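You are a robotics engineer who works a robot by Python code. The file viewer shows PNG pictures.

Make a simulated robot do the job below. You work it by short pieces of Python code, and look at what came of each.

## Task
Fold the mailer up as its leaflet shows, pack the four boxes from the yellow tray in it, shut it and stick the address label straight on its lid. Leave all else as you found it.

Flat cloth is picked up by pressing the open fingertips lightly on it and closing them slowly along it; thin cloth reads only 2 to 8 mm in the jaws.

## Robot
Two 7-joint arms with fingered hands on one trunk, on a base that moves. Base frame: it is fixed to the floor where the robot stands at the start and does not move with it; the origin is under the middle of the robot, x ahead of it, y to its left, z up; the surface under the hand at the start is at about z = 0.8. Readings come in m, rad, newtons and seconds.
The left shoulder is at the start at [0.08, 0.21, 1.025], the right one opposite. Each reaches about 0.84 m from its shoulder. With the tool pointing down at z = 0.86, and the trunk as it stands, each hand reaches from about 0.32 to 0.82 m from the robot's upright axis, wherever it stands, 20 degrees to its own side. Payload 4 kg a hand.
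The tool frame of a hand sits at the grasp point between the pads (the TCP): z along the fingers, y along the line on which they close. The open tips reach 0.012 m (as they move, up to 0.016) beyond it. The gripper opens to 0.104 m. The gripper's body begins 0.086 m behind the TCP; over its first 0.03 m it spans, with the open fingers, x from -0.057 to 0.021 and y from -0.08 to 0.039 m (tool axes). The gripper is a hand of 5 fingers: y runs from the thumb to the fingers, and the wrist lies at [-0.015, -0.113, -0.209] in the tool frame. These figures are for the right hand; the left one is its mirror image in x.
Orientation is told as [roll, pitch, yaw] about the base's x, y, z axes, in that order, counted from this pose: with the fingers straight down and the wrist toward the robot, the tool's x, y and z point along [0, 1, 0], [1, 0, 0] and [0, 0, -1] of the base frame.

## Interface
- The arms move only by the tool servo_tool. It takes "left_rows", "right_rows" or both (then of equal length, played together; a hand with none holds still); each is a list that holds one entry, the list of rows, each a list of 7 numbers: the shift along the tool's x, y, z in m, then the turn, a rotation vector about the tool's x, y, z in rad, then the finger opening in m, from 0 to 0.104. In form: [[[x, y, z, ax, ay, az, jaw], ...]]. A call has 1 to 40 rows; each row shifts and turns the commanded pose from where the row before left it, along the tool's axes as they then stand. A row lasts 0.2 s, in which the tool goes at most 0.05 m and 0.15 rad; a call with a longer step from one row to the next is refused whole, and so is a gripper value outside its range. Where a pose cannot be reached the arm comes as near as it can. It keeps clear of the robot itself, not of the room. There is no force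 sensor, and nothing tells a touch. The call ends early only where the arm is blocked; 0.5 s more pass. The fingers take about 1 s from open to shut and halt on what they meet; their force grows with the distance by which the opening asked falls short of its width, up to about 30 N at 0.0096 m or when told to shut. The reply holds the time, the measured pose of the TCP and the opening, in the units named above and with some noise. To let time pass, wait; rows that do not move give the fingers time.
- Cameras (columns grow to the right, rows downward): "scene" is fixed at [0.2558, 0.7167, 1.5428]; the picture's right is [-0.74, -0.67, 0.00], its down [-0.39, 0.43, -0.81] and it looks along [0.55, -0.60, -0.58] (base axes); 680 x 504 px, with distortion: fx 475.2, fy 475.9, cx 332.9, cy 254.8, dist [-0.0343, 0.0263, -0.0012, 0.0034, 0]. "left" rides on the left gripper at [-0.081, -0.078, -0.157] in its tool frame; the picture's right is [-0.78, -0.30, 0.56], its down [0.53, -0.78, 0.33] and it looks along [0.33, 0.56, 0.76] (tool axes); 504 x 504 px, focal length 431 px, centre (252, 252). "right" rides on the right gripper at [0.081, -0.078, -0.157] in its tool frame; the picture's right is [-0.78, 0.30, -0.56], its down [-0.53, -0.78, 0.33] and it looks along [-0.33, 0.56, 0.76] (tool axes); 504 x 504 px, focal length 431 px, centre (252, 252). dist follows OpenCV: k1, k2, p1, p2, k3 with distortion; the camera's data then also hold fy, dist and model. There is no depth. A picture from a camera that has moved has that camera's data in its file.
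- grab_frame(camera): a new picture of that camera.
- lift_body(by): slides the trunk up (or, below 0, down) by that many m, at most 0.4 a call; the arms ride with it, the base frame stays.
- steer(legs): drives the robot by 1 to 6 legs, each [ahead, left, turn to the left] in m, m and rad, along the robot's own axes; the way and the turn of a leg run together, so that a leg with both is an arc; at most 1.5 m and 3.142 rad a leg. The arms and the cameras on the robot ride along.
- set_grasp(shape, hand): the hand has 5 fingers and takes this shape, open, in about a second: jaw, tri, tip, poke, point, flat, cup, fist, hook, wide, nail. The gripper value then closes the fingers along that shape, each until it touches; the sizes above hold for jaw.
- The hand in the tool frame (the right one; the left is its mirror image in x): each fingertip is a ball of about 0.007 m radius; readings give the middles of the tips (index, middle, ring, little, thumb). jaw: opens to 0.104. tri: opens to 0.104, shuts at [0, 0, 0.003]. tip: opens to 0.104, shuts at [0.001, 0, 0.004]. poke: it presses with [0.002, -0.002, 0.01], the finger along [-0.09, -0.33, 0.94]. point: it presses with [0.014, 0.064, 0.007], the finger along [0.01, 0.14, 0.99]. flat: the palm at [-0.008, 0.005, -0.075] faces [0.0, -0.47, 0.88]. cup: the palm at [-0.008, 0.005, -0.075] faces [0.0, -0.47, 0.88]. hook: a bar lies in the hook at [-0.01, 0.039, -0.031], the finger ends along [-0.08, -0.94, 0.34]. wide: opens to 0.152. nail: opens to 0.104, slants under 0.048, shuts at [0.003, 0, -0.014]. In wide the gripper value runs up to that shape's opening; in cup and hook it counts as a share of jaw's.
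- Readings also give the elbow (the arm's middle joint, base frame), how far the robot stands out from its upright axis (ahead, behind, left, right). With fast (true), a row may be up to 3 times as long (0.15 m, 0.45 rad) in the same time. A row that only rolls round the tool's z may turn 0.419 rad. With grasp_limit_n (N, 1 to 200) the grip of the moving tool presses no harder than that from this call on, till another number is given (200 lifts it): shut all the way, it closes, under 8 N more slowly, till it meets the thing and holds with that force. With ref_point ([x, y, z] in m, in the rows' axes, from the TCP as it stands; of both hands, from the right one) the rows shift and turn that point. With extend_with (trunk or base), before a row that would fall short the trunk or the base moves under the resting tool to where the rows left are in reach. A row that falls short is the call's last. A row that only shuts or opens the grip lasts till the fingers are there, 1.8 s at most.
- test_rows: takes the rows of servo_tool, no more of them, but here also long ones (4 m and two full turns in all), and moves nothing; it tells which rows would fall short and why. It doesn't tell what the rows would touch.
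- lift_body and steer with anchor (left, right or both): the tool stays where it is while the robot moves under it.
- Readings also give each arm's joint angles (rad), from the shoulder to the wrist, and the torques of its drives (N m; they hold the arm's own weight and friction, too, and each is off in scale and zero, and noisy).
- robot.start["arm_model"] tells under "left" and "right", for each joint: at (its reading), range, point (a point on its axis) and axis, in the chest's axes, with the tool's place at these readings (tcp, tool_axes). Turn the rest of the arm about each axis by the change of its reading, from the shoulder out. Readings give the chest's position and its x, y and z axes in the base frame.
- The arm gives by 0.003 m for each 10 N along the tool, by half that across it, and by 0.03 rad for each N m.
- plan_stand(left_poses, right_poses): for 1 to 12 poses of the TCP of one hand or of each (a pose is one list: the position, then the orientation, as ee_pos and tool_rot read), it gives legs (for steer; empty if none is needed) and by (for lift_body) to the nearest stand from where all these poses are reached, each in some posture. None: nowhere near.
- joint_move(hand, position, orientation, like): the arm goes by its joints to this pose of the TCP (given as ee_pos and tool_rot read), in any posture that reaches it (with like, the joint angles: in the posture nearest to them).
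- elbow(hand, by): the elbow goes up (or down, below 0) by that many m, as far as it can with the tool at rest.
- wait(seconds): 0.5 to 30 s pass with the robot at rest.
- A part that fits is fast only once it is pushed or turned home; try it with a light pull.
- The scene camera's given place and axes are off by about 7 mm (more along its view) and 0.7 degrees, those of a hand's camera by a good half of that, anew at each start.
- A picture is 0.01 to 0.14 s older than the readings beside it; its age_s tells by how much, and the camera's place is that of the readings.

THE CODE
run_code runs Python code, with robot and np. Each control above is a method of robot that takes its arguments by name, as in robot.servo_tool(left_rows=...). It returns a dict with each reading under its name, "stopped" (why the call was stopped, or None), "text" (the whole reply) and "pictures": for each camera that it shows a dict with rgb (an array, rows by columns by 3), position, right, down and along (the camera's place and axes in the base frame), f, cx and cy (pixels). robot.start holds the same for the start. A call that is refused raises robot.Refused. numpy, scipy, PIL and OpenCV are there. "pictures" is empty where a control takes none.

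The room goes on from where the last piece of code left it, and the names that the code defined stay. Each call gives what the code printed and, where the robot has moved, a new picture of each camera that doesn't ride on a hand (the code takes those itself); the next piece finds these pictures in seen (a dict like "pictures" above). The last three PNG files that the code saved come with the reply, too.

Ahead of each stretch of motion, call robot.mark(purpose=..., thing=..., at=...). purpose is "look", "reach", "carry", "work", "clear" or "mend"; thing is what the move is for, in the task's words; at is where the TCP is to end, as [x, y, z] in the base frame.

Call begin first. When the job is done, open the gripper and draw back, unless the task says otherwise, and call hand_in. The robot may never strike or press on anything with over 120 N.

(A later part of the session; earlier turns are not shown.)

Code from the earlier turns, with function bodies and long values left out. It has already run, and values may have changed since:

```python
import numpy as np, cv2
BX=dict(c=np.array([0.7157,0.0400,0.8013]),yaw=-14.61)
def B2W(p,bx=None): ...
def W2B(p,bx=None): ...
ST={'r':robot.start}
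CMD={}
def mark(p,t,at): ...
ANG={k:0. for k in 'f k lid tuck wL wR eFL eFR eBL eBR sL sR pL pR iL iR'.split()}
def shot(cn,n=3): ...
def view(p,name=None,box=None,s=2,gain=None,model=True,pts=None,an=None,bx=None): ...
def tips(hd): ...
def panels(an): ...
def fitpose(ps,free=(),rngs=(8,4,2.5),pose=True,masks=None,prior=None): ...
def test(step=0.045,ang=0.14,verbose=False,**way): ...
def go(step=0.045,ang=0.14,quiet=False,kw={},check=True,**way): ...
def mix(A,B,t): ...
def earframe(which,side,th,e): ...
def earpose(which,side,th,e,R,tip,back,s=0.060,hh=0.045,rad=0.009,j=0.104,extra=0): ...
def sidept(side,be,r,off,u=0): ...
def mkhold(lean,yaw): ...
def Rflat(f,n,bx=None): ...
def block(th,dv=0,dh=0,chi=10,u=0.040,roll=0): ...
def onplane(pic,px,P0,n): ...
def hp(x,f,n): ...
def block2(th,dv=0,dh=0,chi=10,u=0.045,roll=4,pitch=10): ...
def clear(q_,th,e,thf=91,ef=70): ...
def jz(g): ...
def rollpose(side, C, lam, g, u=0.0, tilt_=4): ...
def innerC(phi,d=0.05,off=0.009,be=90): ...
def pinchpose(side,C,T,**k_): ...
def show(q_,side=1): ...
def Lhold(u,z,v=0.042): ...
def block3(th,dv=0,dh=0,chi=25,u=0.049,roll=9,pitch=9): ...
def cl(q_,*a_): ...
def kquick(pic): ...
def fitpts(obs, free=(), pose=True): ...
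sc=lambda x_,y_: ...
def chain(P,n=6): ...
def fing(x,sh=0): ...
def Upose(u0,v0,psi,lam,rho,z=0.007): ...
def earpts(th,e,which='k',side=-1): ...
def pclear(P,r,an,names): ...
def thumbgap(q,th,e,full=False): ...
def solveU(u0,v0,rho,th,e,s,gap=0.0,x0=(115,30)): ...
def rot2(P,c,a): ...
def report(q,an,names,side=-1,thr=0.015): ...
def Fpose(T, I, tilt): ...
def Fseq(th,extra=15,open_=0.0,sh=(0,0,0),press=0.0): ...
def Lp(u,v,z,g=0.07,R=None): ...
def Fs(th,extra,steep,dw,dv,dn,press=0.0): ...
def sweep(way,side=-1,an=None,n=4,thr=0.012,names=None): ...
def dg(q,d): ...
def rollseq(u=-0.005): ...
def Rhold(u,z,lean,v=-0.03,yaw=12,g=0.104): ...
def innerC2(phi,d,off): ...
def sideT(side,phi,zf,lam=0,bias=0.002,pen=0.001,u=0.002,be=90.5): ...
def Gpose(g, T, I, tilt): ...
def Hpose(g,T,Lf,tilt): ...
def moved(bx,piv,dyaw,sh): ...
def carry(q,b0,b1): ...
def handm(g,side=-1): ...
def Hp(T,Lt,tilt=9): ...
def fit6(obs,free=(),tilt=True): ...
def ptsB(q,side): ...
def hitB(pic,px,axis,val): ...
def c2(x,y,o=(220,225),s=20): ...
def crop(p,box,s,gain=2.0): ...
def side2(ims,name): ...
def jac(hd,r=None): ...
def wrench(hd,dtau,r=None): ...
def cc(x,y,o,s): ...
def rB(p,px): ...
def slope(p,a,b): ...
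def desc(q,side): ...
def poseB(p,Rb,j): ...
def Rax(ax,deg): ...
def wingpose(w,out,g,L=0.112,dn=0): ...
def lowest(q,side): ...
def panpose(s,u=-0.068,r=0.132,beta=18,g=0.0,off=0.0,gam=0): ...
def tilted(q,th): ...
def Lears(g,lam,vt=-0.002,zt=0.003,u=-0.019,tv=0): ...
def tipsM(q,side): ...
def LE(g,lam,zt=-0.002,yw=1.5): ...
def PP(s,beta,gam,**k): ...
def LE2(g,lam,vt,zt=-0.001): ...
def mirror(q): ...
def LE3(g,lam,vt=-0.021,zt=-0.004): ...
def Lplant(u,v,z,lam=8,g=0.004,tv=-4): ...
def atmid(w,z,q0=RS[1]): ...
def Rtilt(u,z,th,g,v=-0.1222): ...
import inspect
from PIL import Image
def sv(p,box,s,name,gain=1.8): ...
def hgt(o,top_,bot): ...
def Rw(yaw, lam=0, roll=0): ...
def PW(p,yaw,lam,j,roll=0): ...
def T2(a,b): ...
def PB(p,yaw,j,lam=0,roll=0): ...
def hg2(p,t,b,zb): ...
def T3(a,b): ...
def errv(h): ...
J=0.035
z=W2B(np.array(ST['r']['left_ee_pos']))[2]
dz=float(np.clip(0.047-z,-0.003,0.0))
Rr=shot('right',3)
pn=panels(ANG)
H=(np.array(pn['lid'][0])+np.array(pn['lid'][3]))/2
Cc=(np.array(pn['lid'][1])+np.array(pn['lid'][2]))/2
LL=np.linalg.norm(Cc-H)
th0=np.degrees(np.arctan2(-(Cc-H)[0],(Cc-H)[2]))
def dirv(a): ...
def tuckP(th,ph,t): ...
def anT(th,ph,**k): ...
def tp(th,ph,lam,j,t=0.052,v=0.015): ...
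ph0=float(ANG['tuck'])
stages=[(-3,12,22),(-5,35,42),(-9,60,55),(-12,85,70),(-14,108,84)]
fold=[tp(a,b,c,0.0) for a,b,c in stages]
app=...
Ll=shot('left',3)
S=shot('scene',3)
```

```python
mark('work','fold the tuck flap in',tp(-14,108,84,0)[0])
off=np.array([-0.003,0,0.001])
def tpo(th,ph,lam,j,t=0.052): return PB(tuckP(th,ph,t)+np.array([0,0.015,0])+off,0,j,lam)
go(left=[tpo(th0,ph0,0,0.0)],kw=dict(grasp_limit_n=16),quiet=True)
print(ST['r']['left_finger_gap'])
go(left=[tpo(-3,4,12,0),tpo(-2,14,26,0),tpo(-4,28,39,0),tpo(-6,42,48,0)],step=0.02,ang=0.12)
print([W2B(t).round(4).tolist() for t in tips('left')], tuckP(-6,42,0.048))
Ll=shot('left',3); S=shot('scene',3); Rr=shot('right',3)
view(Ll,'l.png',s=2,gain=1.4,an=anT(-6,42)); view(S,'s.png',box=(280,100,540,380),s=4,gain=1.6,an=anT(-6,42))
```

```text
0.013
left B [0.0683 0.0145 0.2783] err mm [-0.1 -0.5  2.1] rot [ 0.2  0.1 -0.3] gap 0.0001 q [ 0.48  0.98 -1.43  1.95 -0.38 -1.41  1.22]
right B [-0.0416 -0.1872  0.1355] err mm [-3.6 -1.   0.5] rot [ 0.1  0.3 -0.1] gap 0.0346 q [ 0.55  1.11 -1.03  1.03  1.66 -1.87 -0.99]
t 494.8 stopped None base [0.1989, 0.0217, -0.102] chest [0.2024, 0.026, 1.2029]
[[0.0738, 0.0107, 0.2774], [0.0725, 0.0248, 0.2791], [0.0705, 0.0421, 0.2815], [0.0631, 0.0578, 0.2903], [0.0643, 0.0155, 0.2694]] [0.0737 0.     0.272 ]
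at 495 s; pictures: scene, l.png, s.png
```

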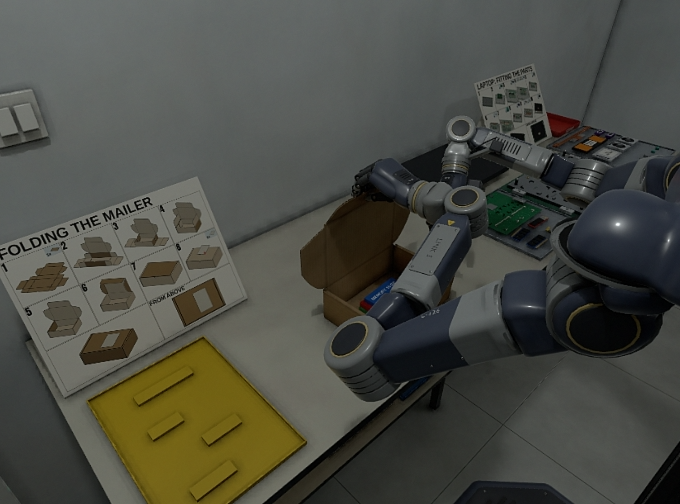

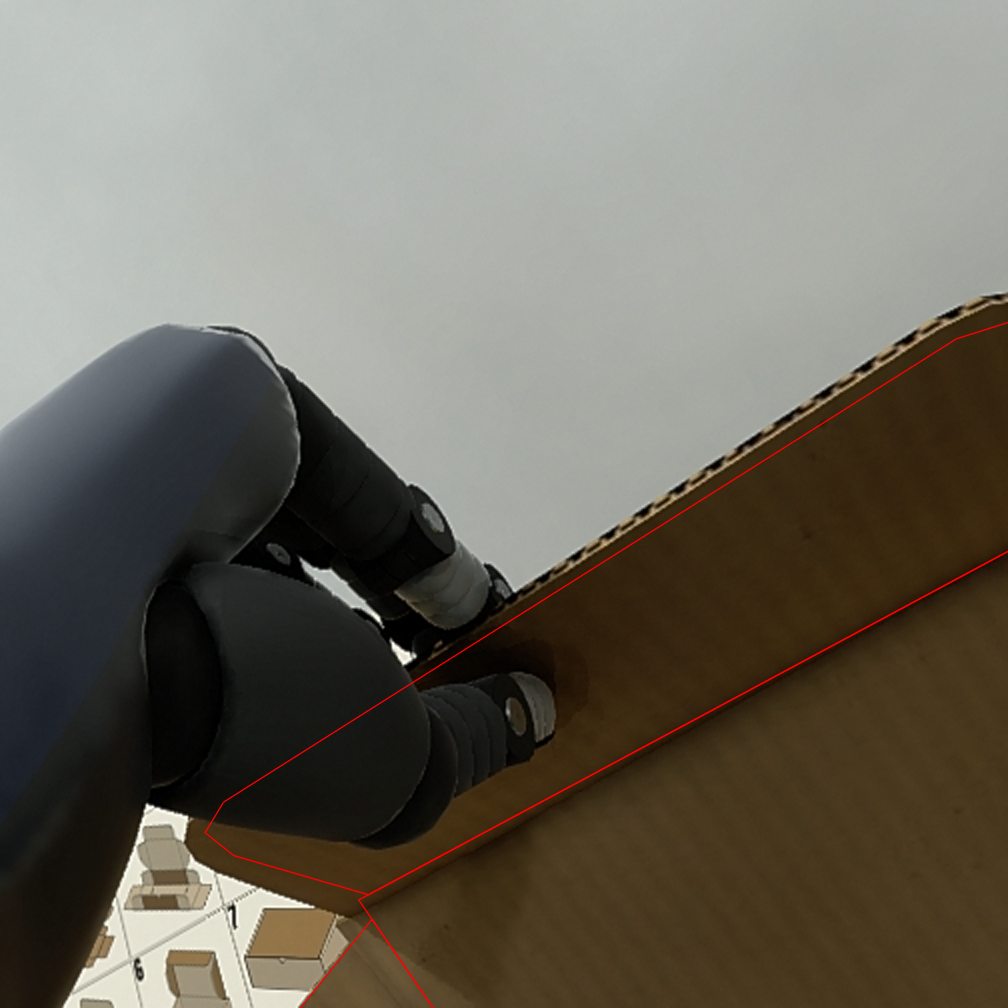

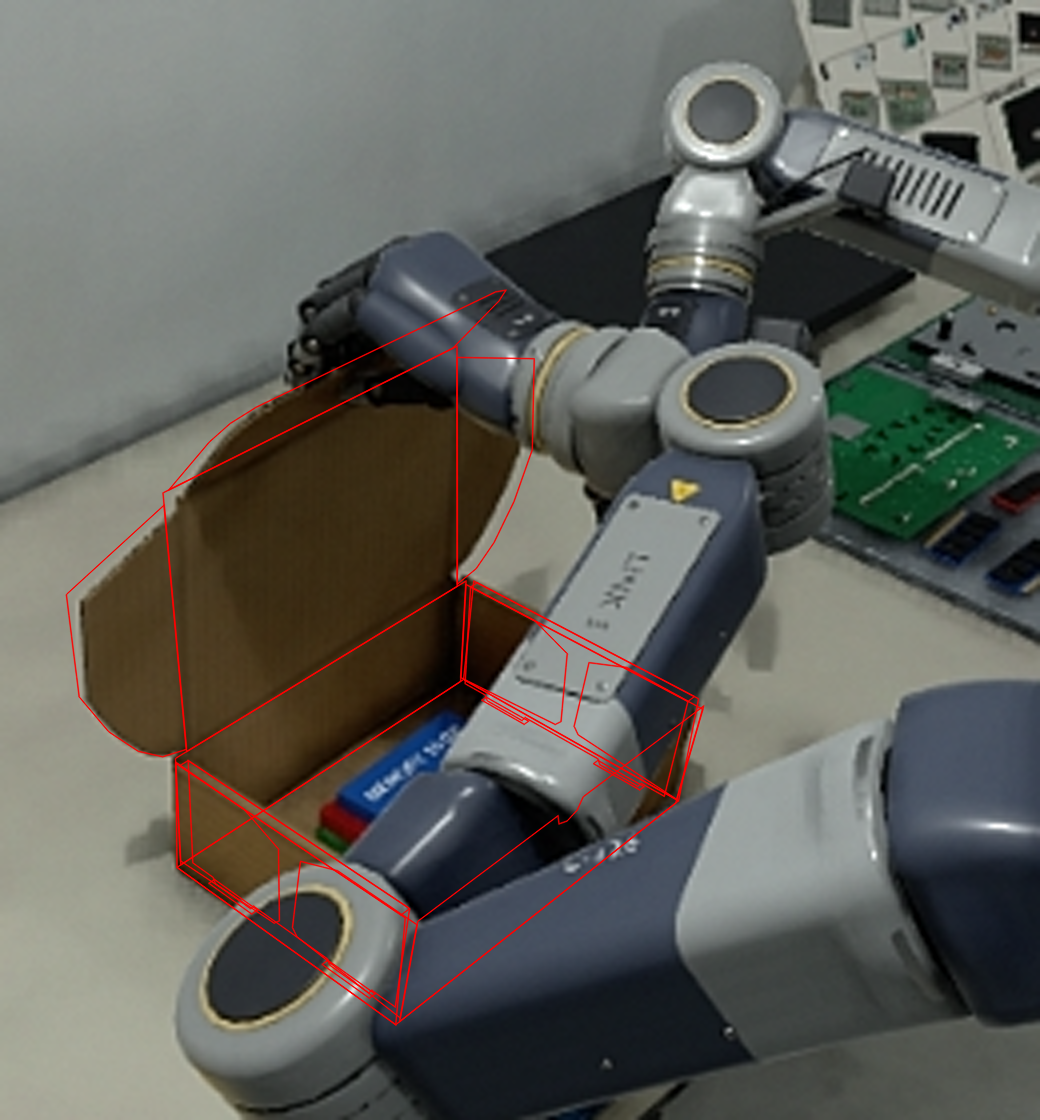

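```python
BX0=dict(BX); ANG0=dict(ANG)
ANG.update(anT(-3,34))
fitpose([S,Ll,Rr],free=('lid','tuck'),rngs=(12,8,4,2.5))
print(BX,ANG['lid'],ANG['tuck'])
view(Ll,'l.png',s=2,gain=1.4); view(S,'s.png',box=(280,100,540,380),s=4,gain=1.6); view(Rr,'r.png',s=2,gain=1.4)
print([W2B(t).round(4).tolist() for t in tips('left')])
```

```text
fit [255, 45, 157] {'c': array([0.7097, 0.0049, 0.8022]), 'yaw': np.float64(-1.942768945910754)} {'lid': 0.4, 'tuck': 34.6} rms 0.88
{'c': array([0.7097, 0.0049, 0.8022]), 'yaw': np.float64(-1.942768945910754)} 0.3783659711827513 34.55271849890029
[[0.0694, 0.0135, 0.2774], [0.0687, 0.0276, 0.2791], [0.0673, 0.045, 0.2815], [0.0605, 0.061, 0.2903], [0.06, 0.0186, 0.2694]]
at 495 s; pictures: l.png, s.png, r.png
```

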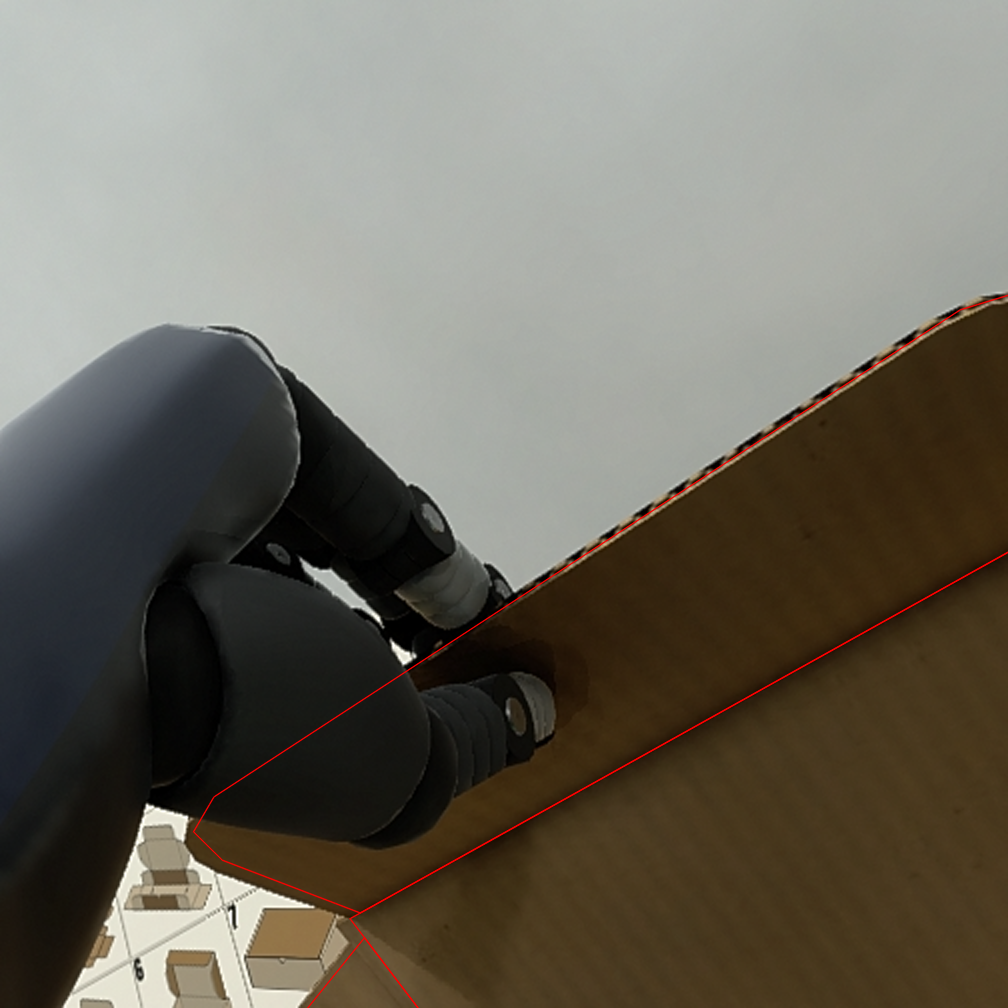

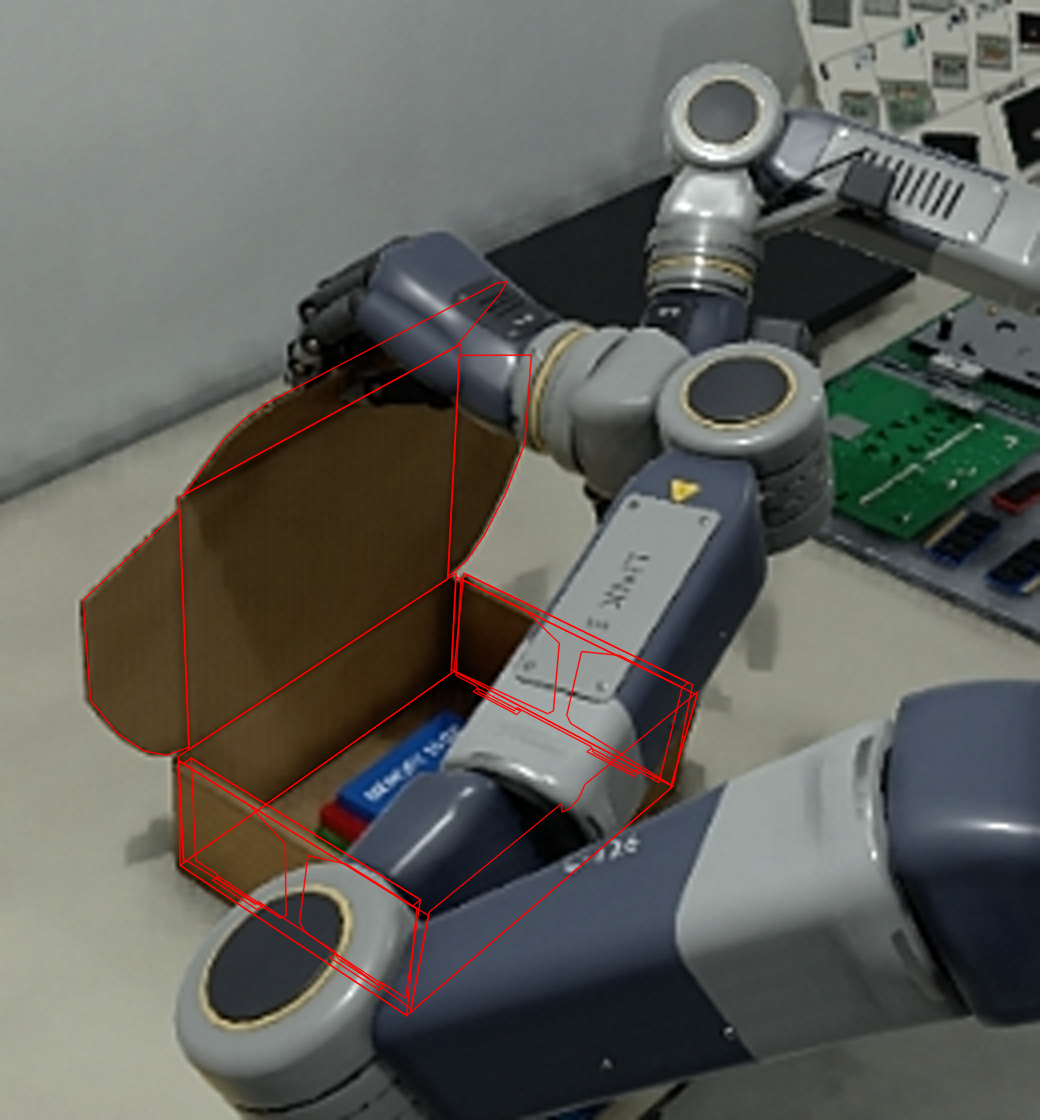

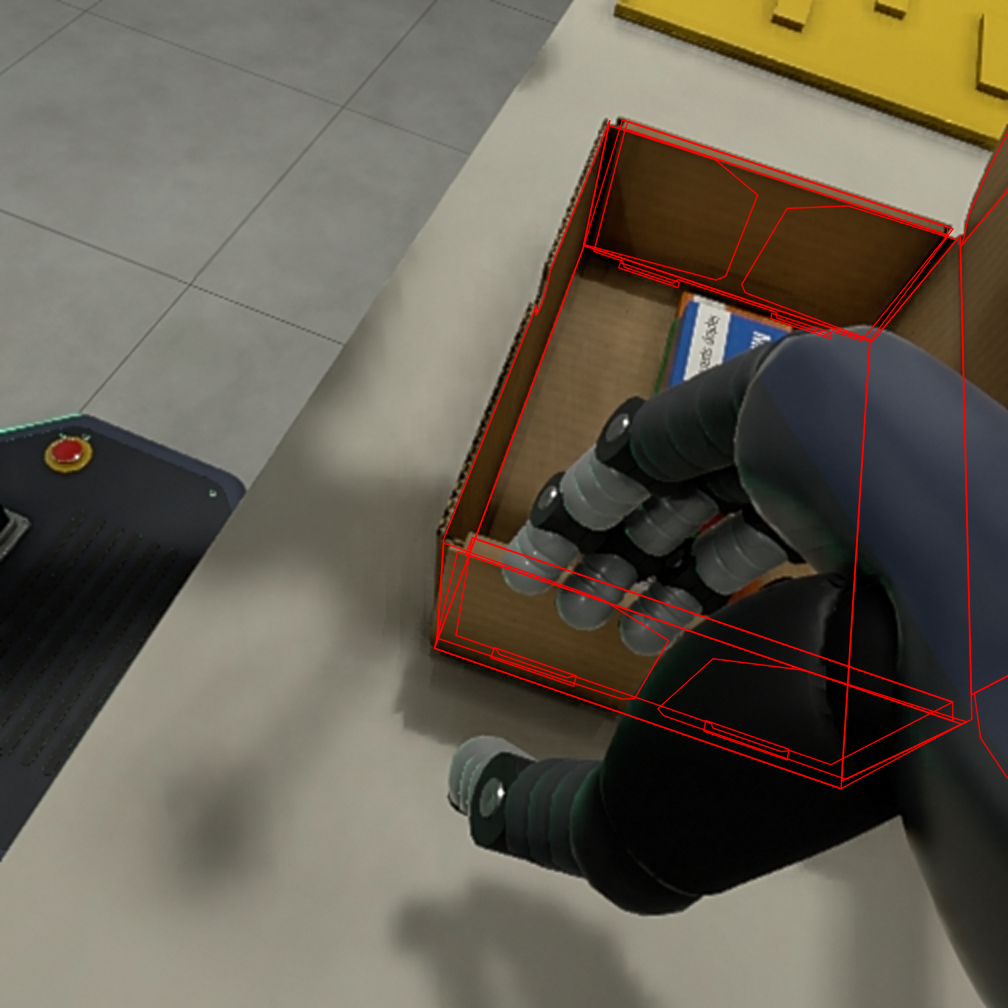

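```python
off=np.array([-0.002,0,-0.002])
def tpo(th,ph,lam,j,t=0.053): return PB(tuckP(th,ph,t)+np.array([0,0.0175,0])+off,-2.0,j,lam)
print(W2B(CMD['left'][0]),W2B(tpo(-2.4,35,48,0)[0]))
way=[tpo(-5,52,56,0),tpo(-8,72,67,0),tpo(-11,92,77,0),tpo(-13,110,86,0)]
print(report(way[-1],anT(-13,110),['f','sL','sR'],1,0.05))
test(left=way,verbose=True)
go(left=way,step=0.012,ang=0.11)
print([W2B(t).round(4).tolist() for t in tips('left')], tuckP(-13,110,0.05),ST['r']['left_elbow'])
Ll=shot('left',3); S=shot('scene',3); Rr=shot('right',3)
ANG.update(anT(-12,106))
fitpose([S,Ll,Rr],free=('lid','tuck'),rngs=(12,8,4,2.5))
view(Ll,'l.png',s=2,gain=1.6); view(S,'s.png',box=(280,100,540,380),s=4,gain=1.6)
```

```text
[0.0641 0.018  0.2762] [0.0614 0.0175 0.2765]
wrist[f:36@3]
7 rows: every row is in reach
left B [0.0653 0.0192 0.224 ] err mm [-1.1  1.7  2.5] rot [ 0.1 -0.7 -0.2] gap 0.0001 q [ 0.54  0.79 -1.88  1.48 -1.46 -1.44  2.01]
right B [-0.0535 -0.1796  0.1356] err mm [-3.6 -0.7  0.6] rot [ 0.1  0.3 -0.1] gap 0.0346 q [ 0.55  1.11 -1.03  1.03  1.66 -1.87 -0.99]
t 496.8 stopped None base [0.1989, 0.0217, -0.102] chest [0.2024, 0.0262, 1.203]
[[0.0699, 0.0146, 0.2277], [0.0685, 0.0302, 0.2288], [0.0665, 0.046, 0.2294], [0.055, 0.0614, 0.2283], [0.0674, 0.0184, 0.2163]] [0.0714 0.     0.2239] [0.492, 0.3375, 0.9941]
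fit [192, 13, 162] {'c': array([0.7087, 0.0046, 0.8022]), 'yaw': np.float64(-1.6960747254488178)} {'lid': -10.6, 'tuck': 109.7} rms 0.92
at 497 s; pictures: scene, l.png, s.png
```

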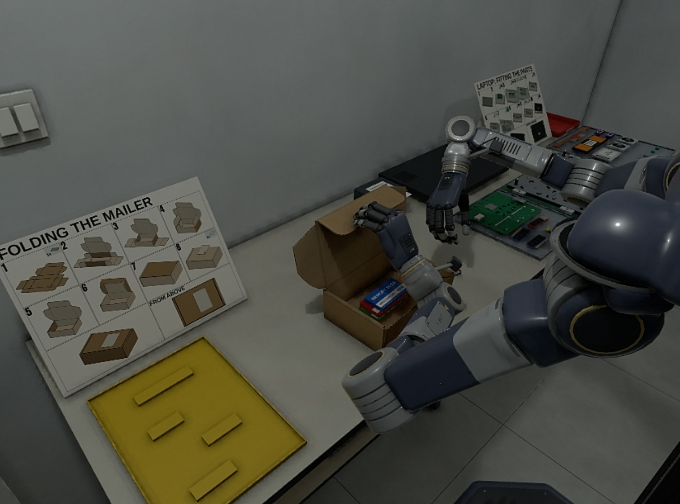

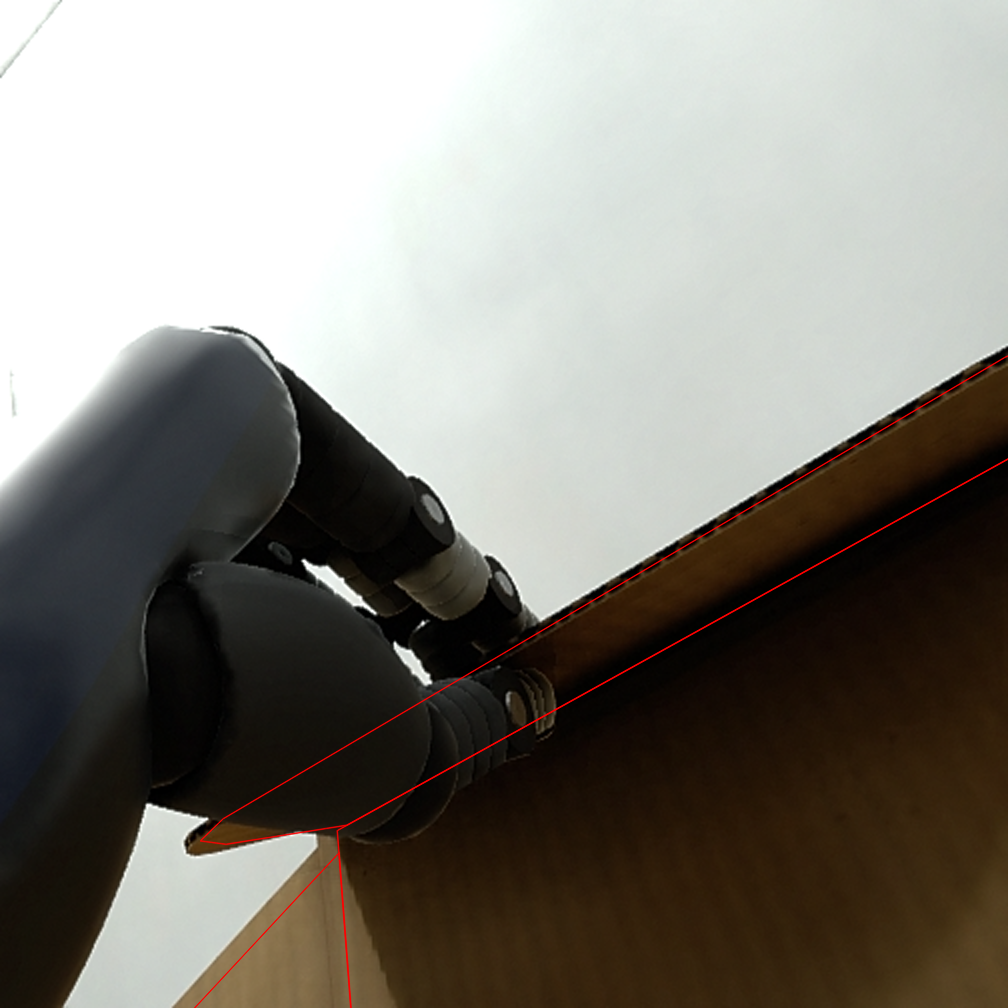

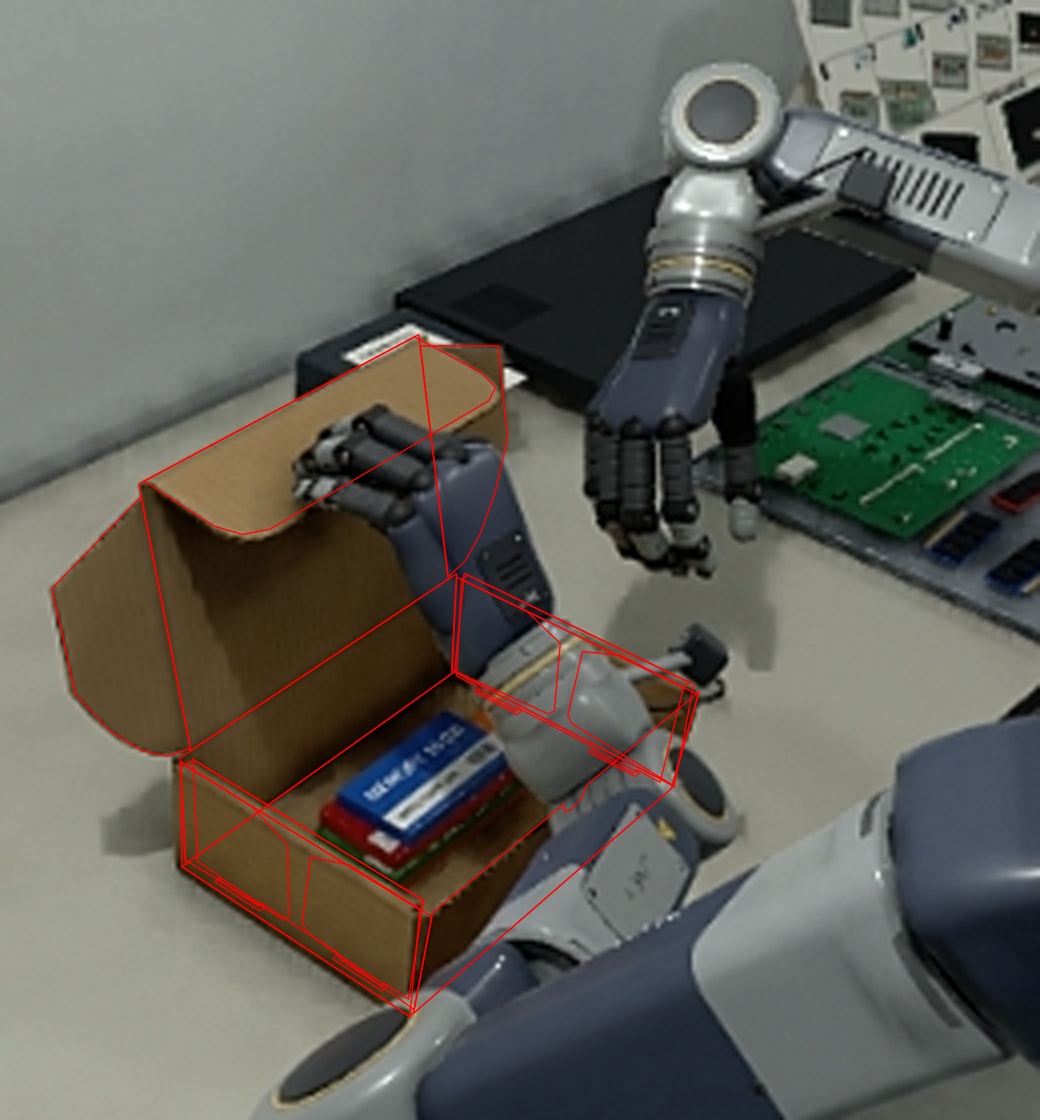

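```python
def nrmv(th): a=np.radians(th); return np.array([-np.cos(a),0,-np.sin(a)])
def wtip(th,s,e,n,side): return H+s*dirv(th)+n*nrmv(th)+np.array([0,side*(0.1145+e),0])
def push(th,s,e,n,side,gam=40,lam=45,j=0.002,dB=(0,0,0)):
    Rb=Rw(-side*gam,lam); it=np.array([-side*0.006,0.007+j/2,0.004])
    return poseB(wtip(th,s,e,n,side)-Rb@it+np.array(dB),Rb,j)
def wang(q,th,side,ph=58):
    nm='wL' if side==1 else 'wR'
    import re
    for a in np.arange(120,-20,-1.0):
        t=report(q,anT(th,ph,**{nm:a}),[nm],side,0.0012)
        if t.strip(): return a,t
    return None,''
WST=[(-8,0.095,0.078,-0.024),(-8,0.095,0.061,-0.019),(-5,0.095,0.0583,-0.003),(-3,0.095,0.0517,0.013),(-2,0.095,0.037,0.031),(-1,0.095,0.023,0.0395),(0,0.095,0.0036,0.0426)]
for st in WST: print(st,wang(push(*st,-1),st[0],-1))
relL=[tpo(-11,90,76,0),tpo(-9,72,65,0),tpo(-8,58,54,0.004),tpo(-8,58,52,0.03),tpo(-8,58,50,0.034,0.092)]
trL=[PB((0.015,0.09,0.30),-12,0.02,48),PB((0.04,0.20,0.255),-30,0.002,45),PB((0.095,0.215,0.19),-40,0.002,45),push(*WST[0],1)]
qR=tuple(CMD['right'])
trR=[mix(qR,PB((0.05,-0.225,0.165),45,0.002,45),0.5),PB((0.05,-0.225,0.165),45,0.002,45),PB((0.10,-0.212,0.17),40,0.002,45),push(*WST[0],-1)]
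an=anT(-8,58)
print(sweep(relL[3:]+trL,1,an=an,thr=0.012)); print(sweep([qR]+trR,-1,an=an,thr=0.012))
ph2=[(t,0.095,0.0036,0.0426) for t in (15,30,48)]
test(left=relL+trL+[push(*s,1) for s in WST[1:]+ph2],right=[None]*5+trR+[push(*s,-1) for s in WST[1:]+ph2],verbose=True)
print(report(push(*ph2[-1],1),anT(48,58,wL=96,wR=96),['sL','pL','iL','tuck','lid','f'],1,0.03))
```

```text
(-8, 0.095, 0.078, -0.024) (None, '')
(-8, 0.095, 0.061, -0.019) (np.float64(1.0), 'i[wR:1@8]')
(-5, 0.095, 0.0583, -0.003) (np.float64(14.0), 'i[wR:1@8]')
(-3, 0.095, 0.0517, 0.013) (np.float64(29.0), 'i[wR:1@8]')
(-2, 0.095, 0.037, 0.031) (np.float64(52.0), 'i[wR:1@8]')
(-1, 0.095, 0.023, 0.0395) (np.float64(71.0), 'i[wR:1@4]')
(0, 0.095, 0.0036, 0.0426) (np.float64(97.0), 'i[wR:1@4]')
4 0.5 i[wL:11@4]
4 0.75 i[wL:11@6]
4 1.0 i[wL:11@8]
None
None
30 rows: every row is in reach
i[sL:26@0 pL:25@0 iL:25@0 tuck:19@11 lid:10@8] m[sL:24@0 pL:24@0 iL:26@0 lid:14@8] r[lid:26@6] t[sL:14@0 pL:14@0 iL:16@0] palm[tuck:27@0 lid:29@0]
at 497 s; pictures: scene
```

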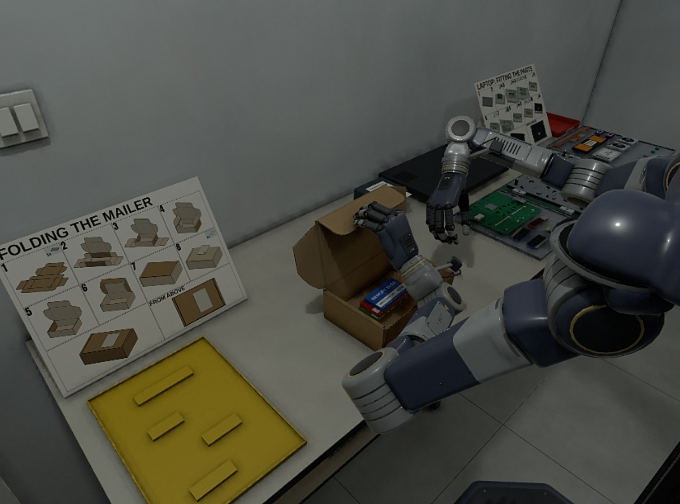

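```python
import matplotlib
matplotlib.use('Agg')
import matplotlib.pyplot as plt
def handB(q,side):
    hm=handm(max(q[2],0.002),side); out={}
    for k,v in hm.items():
        v=np.array(v); P=np.array([W2B(q[0]+q[1]@p[:3]) for p in v]); out[k]=np.c_[P,v[:,3]]
    return out
def draw(q,side,an,axs,lim=None):
    hb=handB(q,side); pn=panels(an)
    col=dict(i='r',m='g',r='b',l='c',t='m',palm='k',wrist='0.5',cam='y')
    for ax,(a,b) in zip(axs,[(1,0),(0,2)]):
        for k,P in pn.items():
            P=np.array(P); P=np.r_[P,P[:1]]; ax.plot(P[:,a],P[:,b],'-',color='saddlebrown',lw=0.8)
        for k,v in hb.items():
            for p in v: ax.add_patch(plt.Circle((p[a],p[b]),p[3],fill=False,color=col[k],lw=0.5))
        ax.set_aspect('equal')
print({k:np.round(np.array(v)[::4],4).tolist() for k,v in handm(0.002,-1).items() if k in 'it'})
fig,axs=plt.subplots(2,2,figsize=(14,14))
for row,(lam,s) in zip(axs,[(45,0.095),(68,0.085)]):
    draw(push(-8,s,0.061,-0.019,-1,lam=lam),-1,anT(-8,58),row)
    row[0].set_xlim(-0.28,-0.1); row[0].set_ylim(0.0,0.18); row[1].set_xlim(0.0,0.18); row[1].set_ylim(0.08,0.28)
plt.tight_layout(); plt.savefig('a.png',dpi=80); plt.close()
```

```text
Traceback (most recent call last):
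  File "code251", line 1, in <module>
    import matplotlib
ModuleNotFoundError: No module named 'matplotlib'
at 497 s; pictures: none, as the robot has not moved
```

```python
from PIL import ImageDraw
def handB(q,side):
    hm=handm(max(q[2],0.002),side); out={}
    for k,v in hm.items():
        v=np.array(v); P=np.array([W2B(q[0]+q[1]@p[:3]) for p in v]); out[k]=np.c_[P,v[:,3]]
    return out
def draw(items,an,ab,lim,px=600):
    a,b=ab; sc=px/(lim[1]-lim[0]); im=Image.new('RGB',(px,int((lim[3]-lim[2])*sc)),'white'); d=ImageDraw.Draw(im)
    f=lambda p:((p[a]-lim[0])*sc,(lim[3]-p[b])*sc)
    for k,P in panels(an).items():
        P=list(P); d.line([f(p) for p in P+P[:1]],fill=(140,80,20),width=2)
    col=dict(i='red',m='green',r='blue',l='cyan',t='magenta',palm='black',wrist='gray',cam='orange')
    for q,side in items:
        for k,v in handB(q,side).items():
            for p in v:
                x,y=f(p); r=p[3]*sc; d.ellipse([x-r,y-r,x+r,y+r],outline=col[k])
    d.rectangle([0,0,im.size[0]-1,im.size[1]-1],outline='black')
    return im
def grid(ims,nc,name):
    w,h=ims[0].size; nr=(len(ims)+nc-1)//nc; G_=Image.new('RGB',(w*nc,h*nr),'white')
    for i,im in enumerate(ims): G_.paste(im,(w*(i%nc),h*(i//nc)))
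    G_.save(name)
print({k:np.round(np.array(v)[::4],4).tolist() for k,v in handm(0.002,-1).items() if k in 'it'})
ims=[]
for lam,s in [(45,0.095),(68,0.085)]:
    q=push(-8,s,0.061,-0.019,-1,lam=lam)
    ims+=[draw([(q,-1)],anT(-8,58),(1,0),(-0.28,-0.1,0,0.18)),draw([(q,-1)],anT(-8,58),(0,2),(0,0.18,0.08,0.26))]
grid(ims,2,'a.png')
```

```text
{'i': [[0.006, 0.008, 0.0037, 0.007], [0.006, 0.02, -0.0092, 0.008], [0.006, 0.0305, -0.0287, 0.009], [0.006, 0.029, -0.076, 0.012]], 't': [[0.0, -0.009, 0.0027, 0.007], [0.003, -0.01, -0.0211, 0.009], [0.005, -0.0177, -0.0526, 0.012], [0.005, -0.0195, -0.073, 0.017]]}
Traceback (most recent call last):
  File "code252", line 27, in <module>
    ims+=[draw([(q,-1)],anT(-8,58),(1,0),(-0.28,-0.1,0,0.18)),draw([(q,-1)],anT(-8,58),(0,2),(0,0.18,0.08,0.26))]
          ~~~~^^^^^^^^^^^^^^^^^^^^^^^^^^^^^^^^^^^^^^^^^^^^^^^
  File "code252", line 11, in draw
    P=list(P); d.line([f(p) for p in P+P[:1]],fill=(140,80,20),width=2)
                       ~^^^
  File "code252", line 9, in <lambda>
    f=lambda p:((p[a]-lim[0])*sc,(lim[3]-p[b])*sc)
                 ~~~~^~~~~~~
TypeError: unsupported operand type(s) for -: 'str' and 'float'
at 497 s; pictures: none, as the robot has not moved
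```

```python
print([(k,type(v)) for k,v in panels(ANG).items()])
_panels=panels
def pan_only(an):
    out={}
    for k,P in panels(an).items():
        try:
            a=np.array(P,float)
            if a.ndim==2 and a.shape[1]==3: out[k]=a
        except Exception: pass
    return out
def draw(items,an,ab,lim,px=600):
    a,b=ab; sc=px/(lim[1]-lim[0]); im=Image.new('RGB',(px,int((lim[3]-lim[2])*sc)),'white'); d=ImageDraw.Draw(im)
    f=lambda p:((p[a]-lim[0])*sc,(lim[3]-p[b])*sc)
    for k,P in pan_only(an).items():
        P=list(P); d.line([f(p) for p in P+P[:1]],fill=(140,80,20),width=2)
    col=dict(i='red',m='green',r='blue',l='cyan',t='magenta',palm='black',wrist='gray',cam='orange')
    for q,side in items:
        for k,v in handB(q,side).items():
            for p in v:
                x,y=f(p); r=p[3]*sc; d.ellipse([x-r,y-r,x+r,y+r],outline=col[k])
    d.rectangle([0,0,im.size[0]-1,im.size[1]-1],outline='black')
    return im
ims=[]
for lam,s in [(45,0.095),(68,0.085)]:
    q=push(-8,s,0.061,-0.019,-1,lam=lam)
    ims+=[draw([(q,-1)],anT(-8,58),(1,0),(-0.28,-0.1,0,0.18)),draw([(q,-1)],anT(-8,58),(0,2),(0,0.18,0.08,0.26))]
grid(ims,2,'a.png')
```

```text
[('base', <class 'numpy.ndarray'>), ('_T', <class 'dict'>), ('f', <class 'numpy.ndarray'>), ('k', <class 'numpy.ndarray'>), ('lid', <class 'numpy.ndarray'>), ('tuck', <class 'numpy.ndarray'>), ('wL', <class 'numpy.ndarray'>), ('eFL', <class 'numpy.ndarray'>), ('eBL', <class 'numpy.ndarray'>), ('sL', <class 'numpy.ndarray'>), ('pL', <class 'numpy.ndarray'>), ('iL', <class 'numpy.ndarray'>), ('slot-1L', <class 'numpy.ndarray'>), ('slot1L', <class 'numpy.ndarray'>), ('wR', <class 'numpy.ndarray'>), ('eFR', <class 'numpy.ndarray'>), ('eBR', <class 'numpy.ndarray'>), ('sR', <class 'numpy.ndarray'>), ('pR', <class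 'numpy.ndarray'>), ('iR', <class 'numpy.ndarray'>), ('slot-1R', <class 'numpy.ndarray'>), ('slot1R', <class 'numpy.ndarray'>)]
at 497 s; pictures: a.png
```

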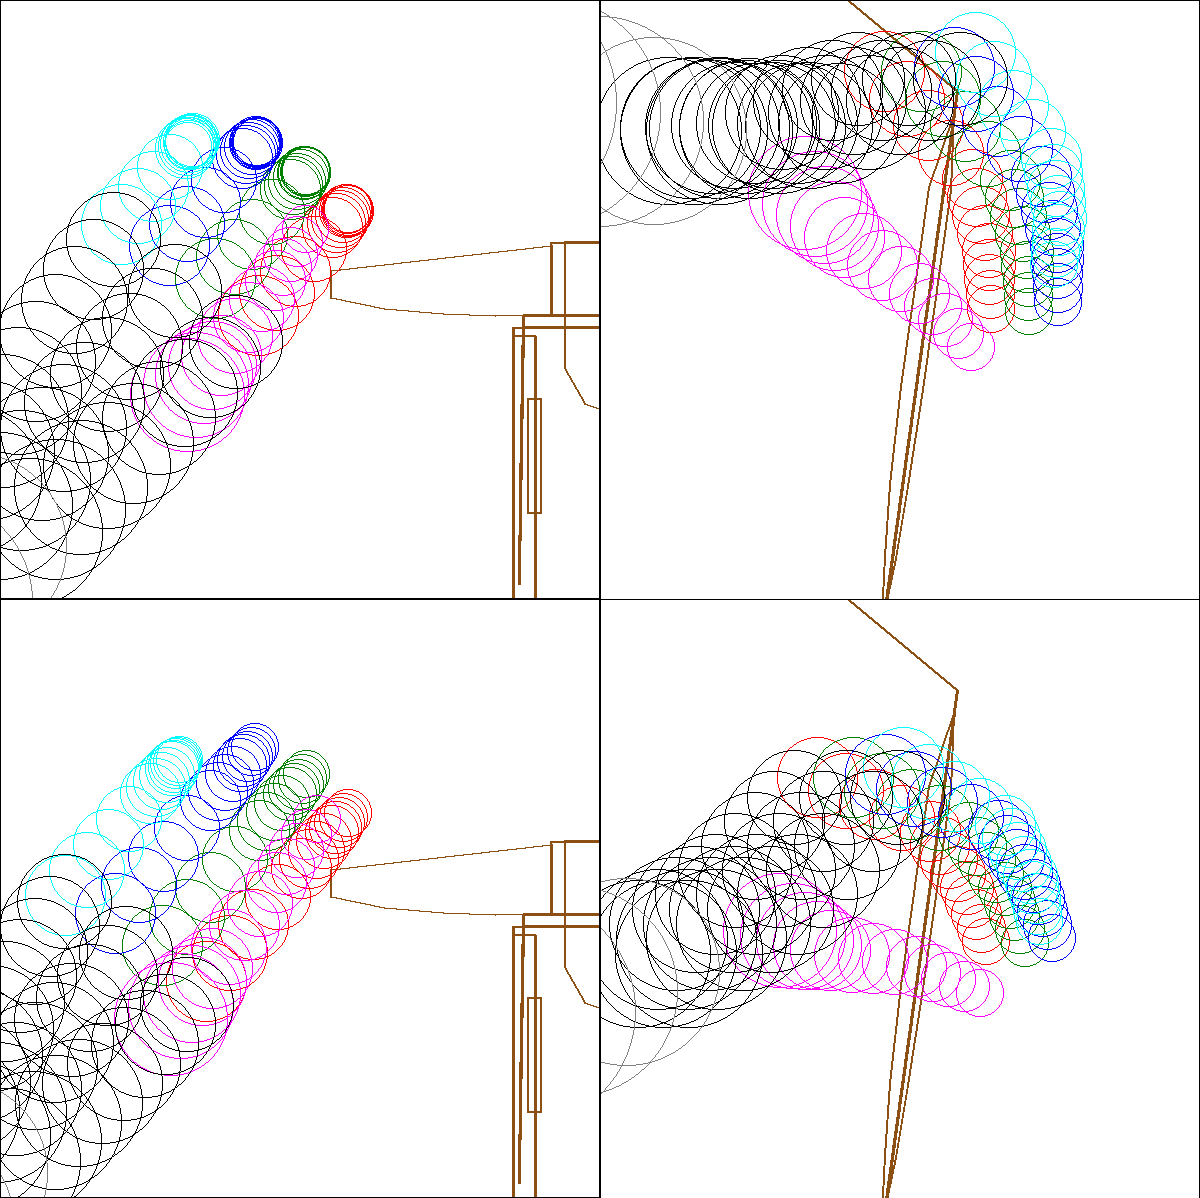

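```python
LAM=56
def pushq(st,side,dB=(0,0,0),j=0.002): return push(*st,side,lam=LAM,dB=dB,j=j)
for st in WST: print(st,wang(pushq(st,-1),st[0],-1))
pre=(-8,0.095,0.084,-0.026)
trL=[PB((0.015,0.09,0.30),-12,0.02,50),PB((0.04,0.205,0.255),-30,0.002,54),PB((0.095,0.222,0.19),-40,0.002,LAM),pushq(pre,1)]
trR=[mix(qR,PB((0.05,-0.23,0.165),45,0.002,LAM),0.5),PB((0.05,-0.23,0.165),45,0.002,LAM),PB((0.10,-0.218,0.17),40,0.002,LAM),pushq(pre,-1)]
print(sweep(relL[3:]+trL,1,an=an,thr=0.012)); print(sweep([qR]+trR,-1,an=an,thr=0.012))
test(left=relL+trL+[pushq(s,1) for s in WST[1:]+ph2],right=[None]*5+trR+[pushq(s,-1) for s in WST[1:]+ph2],verbose=True)
mark('clear','tuck flap',relL[-1][0])
go(left=relL,step=[0.02,0.02,0.02,0.02,0.025],ang=0.14)
S=shot('scene',3); Rr=shot('right',3); Ll=shot('left',3)
ANG.update(anT(-8,58))
fitpose([S,Ll,Rr],free=('lid','tuck','wL','wR'),rngs=(12,8,4,2.5))
view(S,'s.png',box=(280,100,540,380),s=4,gain=1.6)
```

```text
(-8, 0.095, 0.078, -0.024) (None, '')
(-8, 0.095, 0.061, -0.019) (np.float64(5.0), 'i[wR:1@8]')
(-5, 0.095, 0.0583, -0.003) (np.float64(17.0), 'i[wR:0@8]')
(-3, 0.095, 0.0517, 0.013) (np.float64(32.0), 'i[wR:1@8]')
(-2, 0.095, 0.037, 0.031) (np.float64(52.0), 'i[wR:1@8]')
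(-1, 0.095, 0.023, 0.0395) (np.float64(70.0), 'i[wR:1@0]')
(0, 0.095, 0.0036, 0.0426) (np.float64(96.0), 'i[wR:1@0]')
None
None
32 rows: every row is in reach
left B [0.0367 0.0163 0.2893] err mm [ 1.8 -1.2 -0.3] rot [ 0.1 -0.3 -0.1] gap 0.0323 q [ 0.45  0.93 -1.44  2.04 -0.48 -1.49  1.19]
right B [-0.053  -0.1792  0.1354] err mm [-3.4 -0.9  0.4] rot [ 0.1  0.4 -0.1] gap 0.0346 q [ 0.55  1.11 -1.03  1.03  1.67 -1.87 -0.98]
t 499.1 stopped None base [0.1989, 0.0217, -0.102] chest [0.2047, 0.0254, 1.2019]
fit [214, 49, 145] {'c': array([0.7094, 0.008 , 0.8022]), 'yaw': np.float64(-2.363433200664564)} {'lid': 0.0, 'tuck': 52.9, 'wL': -3.9, 'wR': -1.4} rms 0.83
at 499 s; pictures: scene, s.png
```

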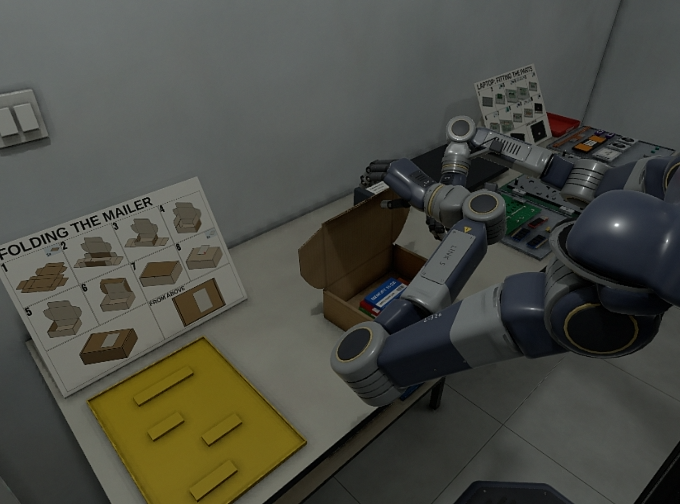

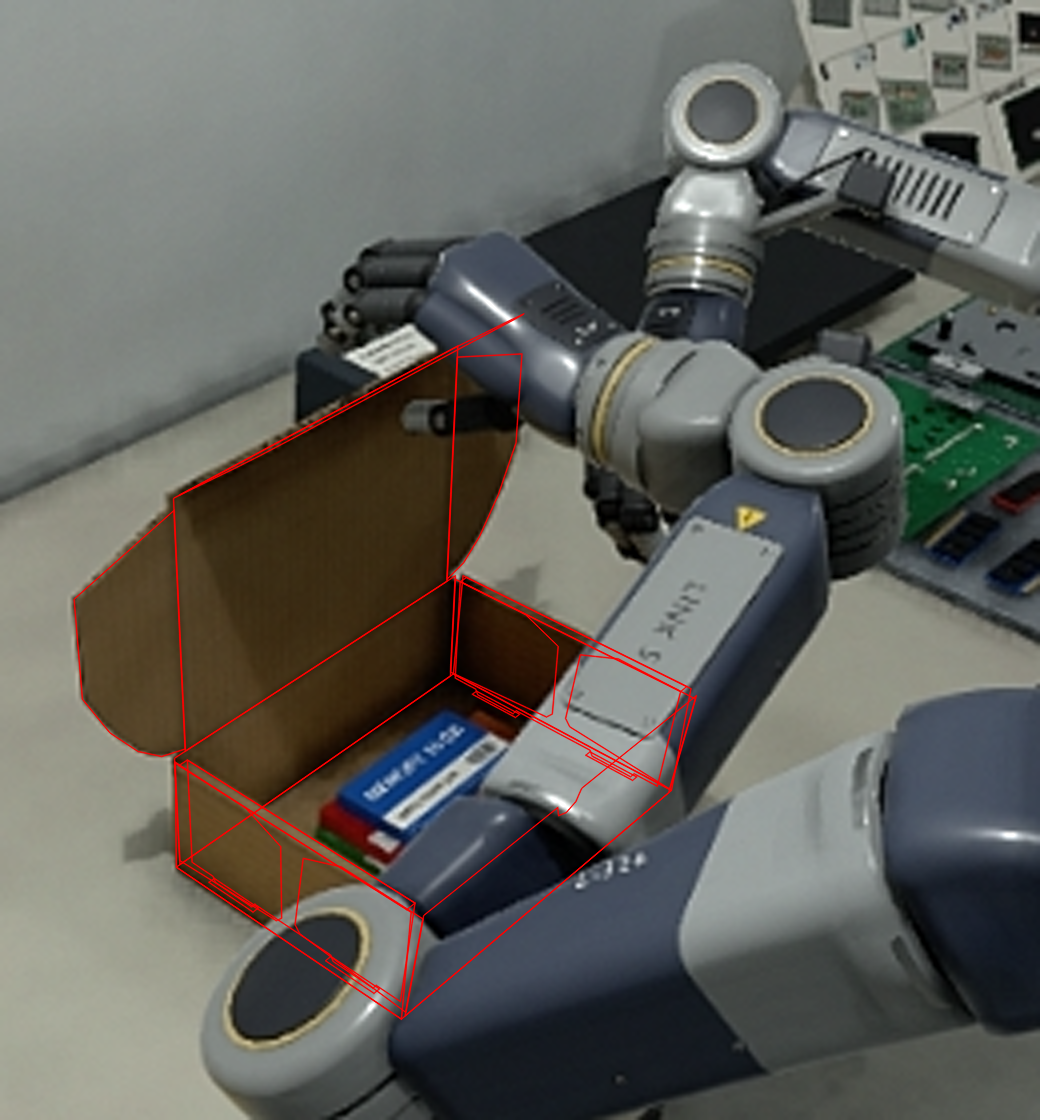

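```python
an=dict(ANG)
pre=(-4,0.095,0.083,-0.028)
trL=[PB((0.005,0.08,0.298),-10,0.03,50),PB((0.03,0.205,0.255),-30,0.002,54),PB((0.09,0.222,0.19),-40,0.002,LAM),pushq(pre,1)]
trR=[mix(qR,PB((0.05,-0.23,0.165),45,0.002,LAM),0.5),PB((0.05,-0.23,0.165),45,0.002,LAM),PB((0.095,-0.218,0.17),40,0.002,LAM),pushq(pre,-1)]
print(sweep([tuple(CMD['left'])]+trL,1,an=an,thr=0.012)); print(sweep([qR]+trR,-1,an=an,thr=0.012))
mark('reach','wings of the mailer lid',pushq(pre,1)[0])
go(left=trL,right=trR,step=[0.04,0.045,0.04,0.025])
for h in ('left','right'): print([W2B(t).round(4).tolist() for t in tips(h)])
print(wtip(*pre,1))
S=shot('scene',3); Rr=shot('right',3); Ll=shot('left',3)
fitpose([S,Ll,Rr],free=('k','f','lid','tuck','wL','wR'),rngs=(8,4,2.5))
view(S,'s.png',box=(260,120,560,380),s=4,gain=1.6); view(Ll,'l.png',s=2,gain=1.4); view(Rr,'r.png',s=2,gain=1.4)
```

```text
None
None
left B [0.1199 0.2077 0.1629] err mm [ 2.1  0.6 -1.1] rot [0.1 0.2 0. ] gap 0.0 q [ 1.25  1.   -1.65  1.31 -0.1   0.56  1.09]
right B [ 0.1133 -0.2098  0.1652] err mm [-4.5 -2.7  1.2] rot [-0.1  0.5 -0.2] gap 0.0001 q [ 0.73  0.54 -0.64  1.25  1.85 -0.88 -1.46]
t 503.7 stopped None base [0.1989, 0.0217, -0.102] chest [0.2037, 0.0255, 1.203]
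[[0.1212, 0.1994, 0.1655], [0.1297, 0.2137, 0.1619], [0.1389, 0.2271, 0.1664], [0.1414, 0.2446, 0.1742], [0.1197, 0.2079, 0.1615]]
[[0.1099, -0.2039, 0.1633], [0.1253, -0.2165, 0.1657], [0.1324, -0.2305, 0.1676], [0.1348, -0.2468, 0.1769], [0.1164, -0.2096, 0.1721]]
[0.1199 0.1975 0.1684]
fit [295, 67, 77] {'c': array([0.7097, 0.0072, 0.8022]), 'yaw': np.float64(-2.171324123439376)} {'k': 86.9, 'f': 84.2, 'lid': -0.9, 'tuck': 54.5, 'wL': -2.6, 'wR': 1.3} rms 0.78
at 505 s; pictures: scene, s.png, l.png, r.png
```

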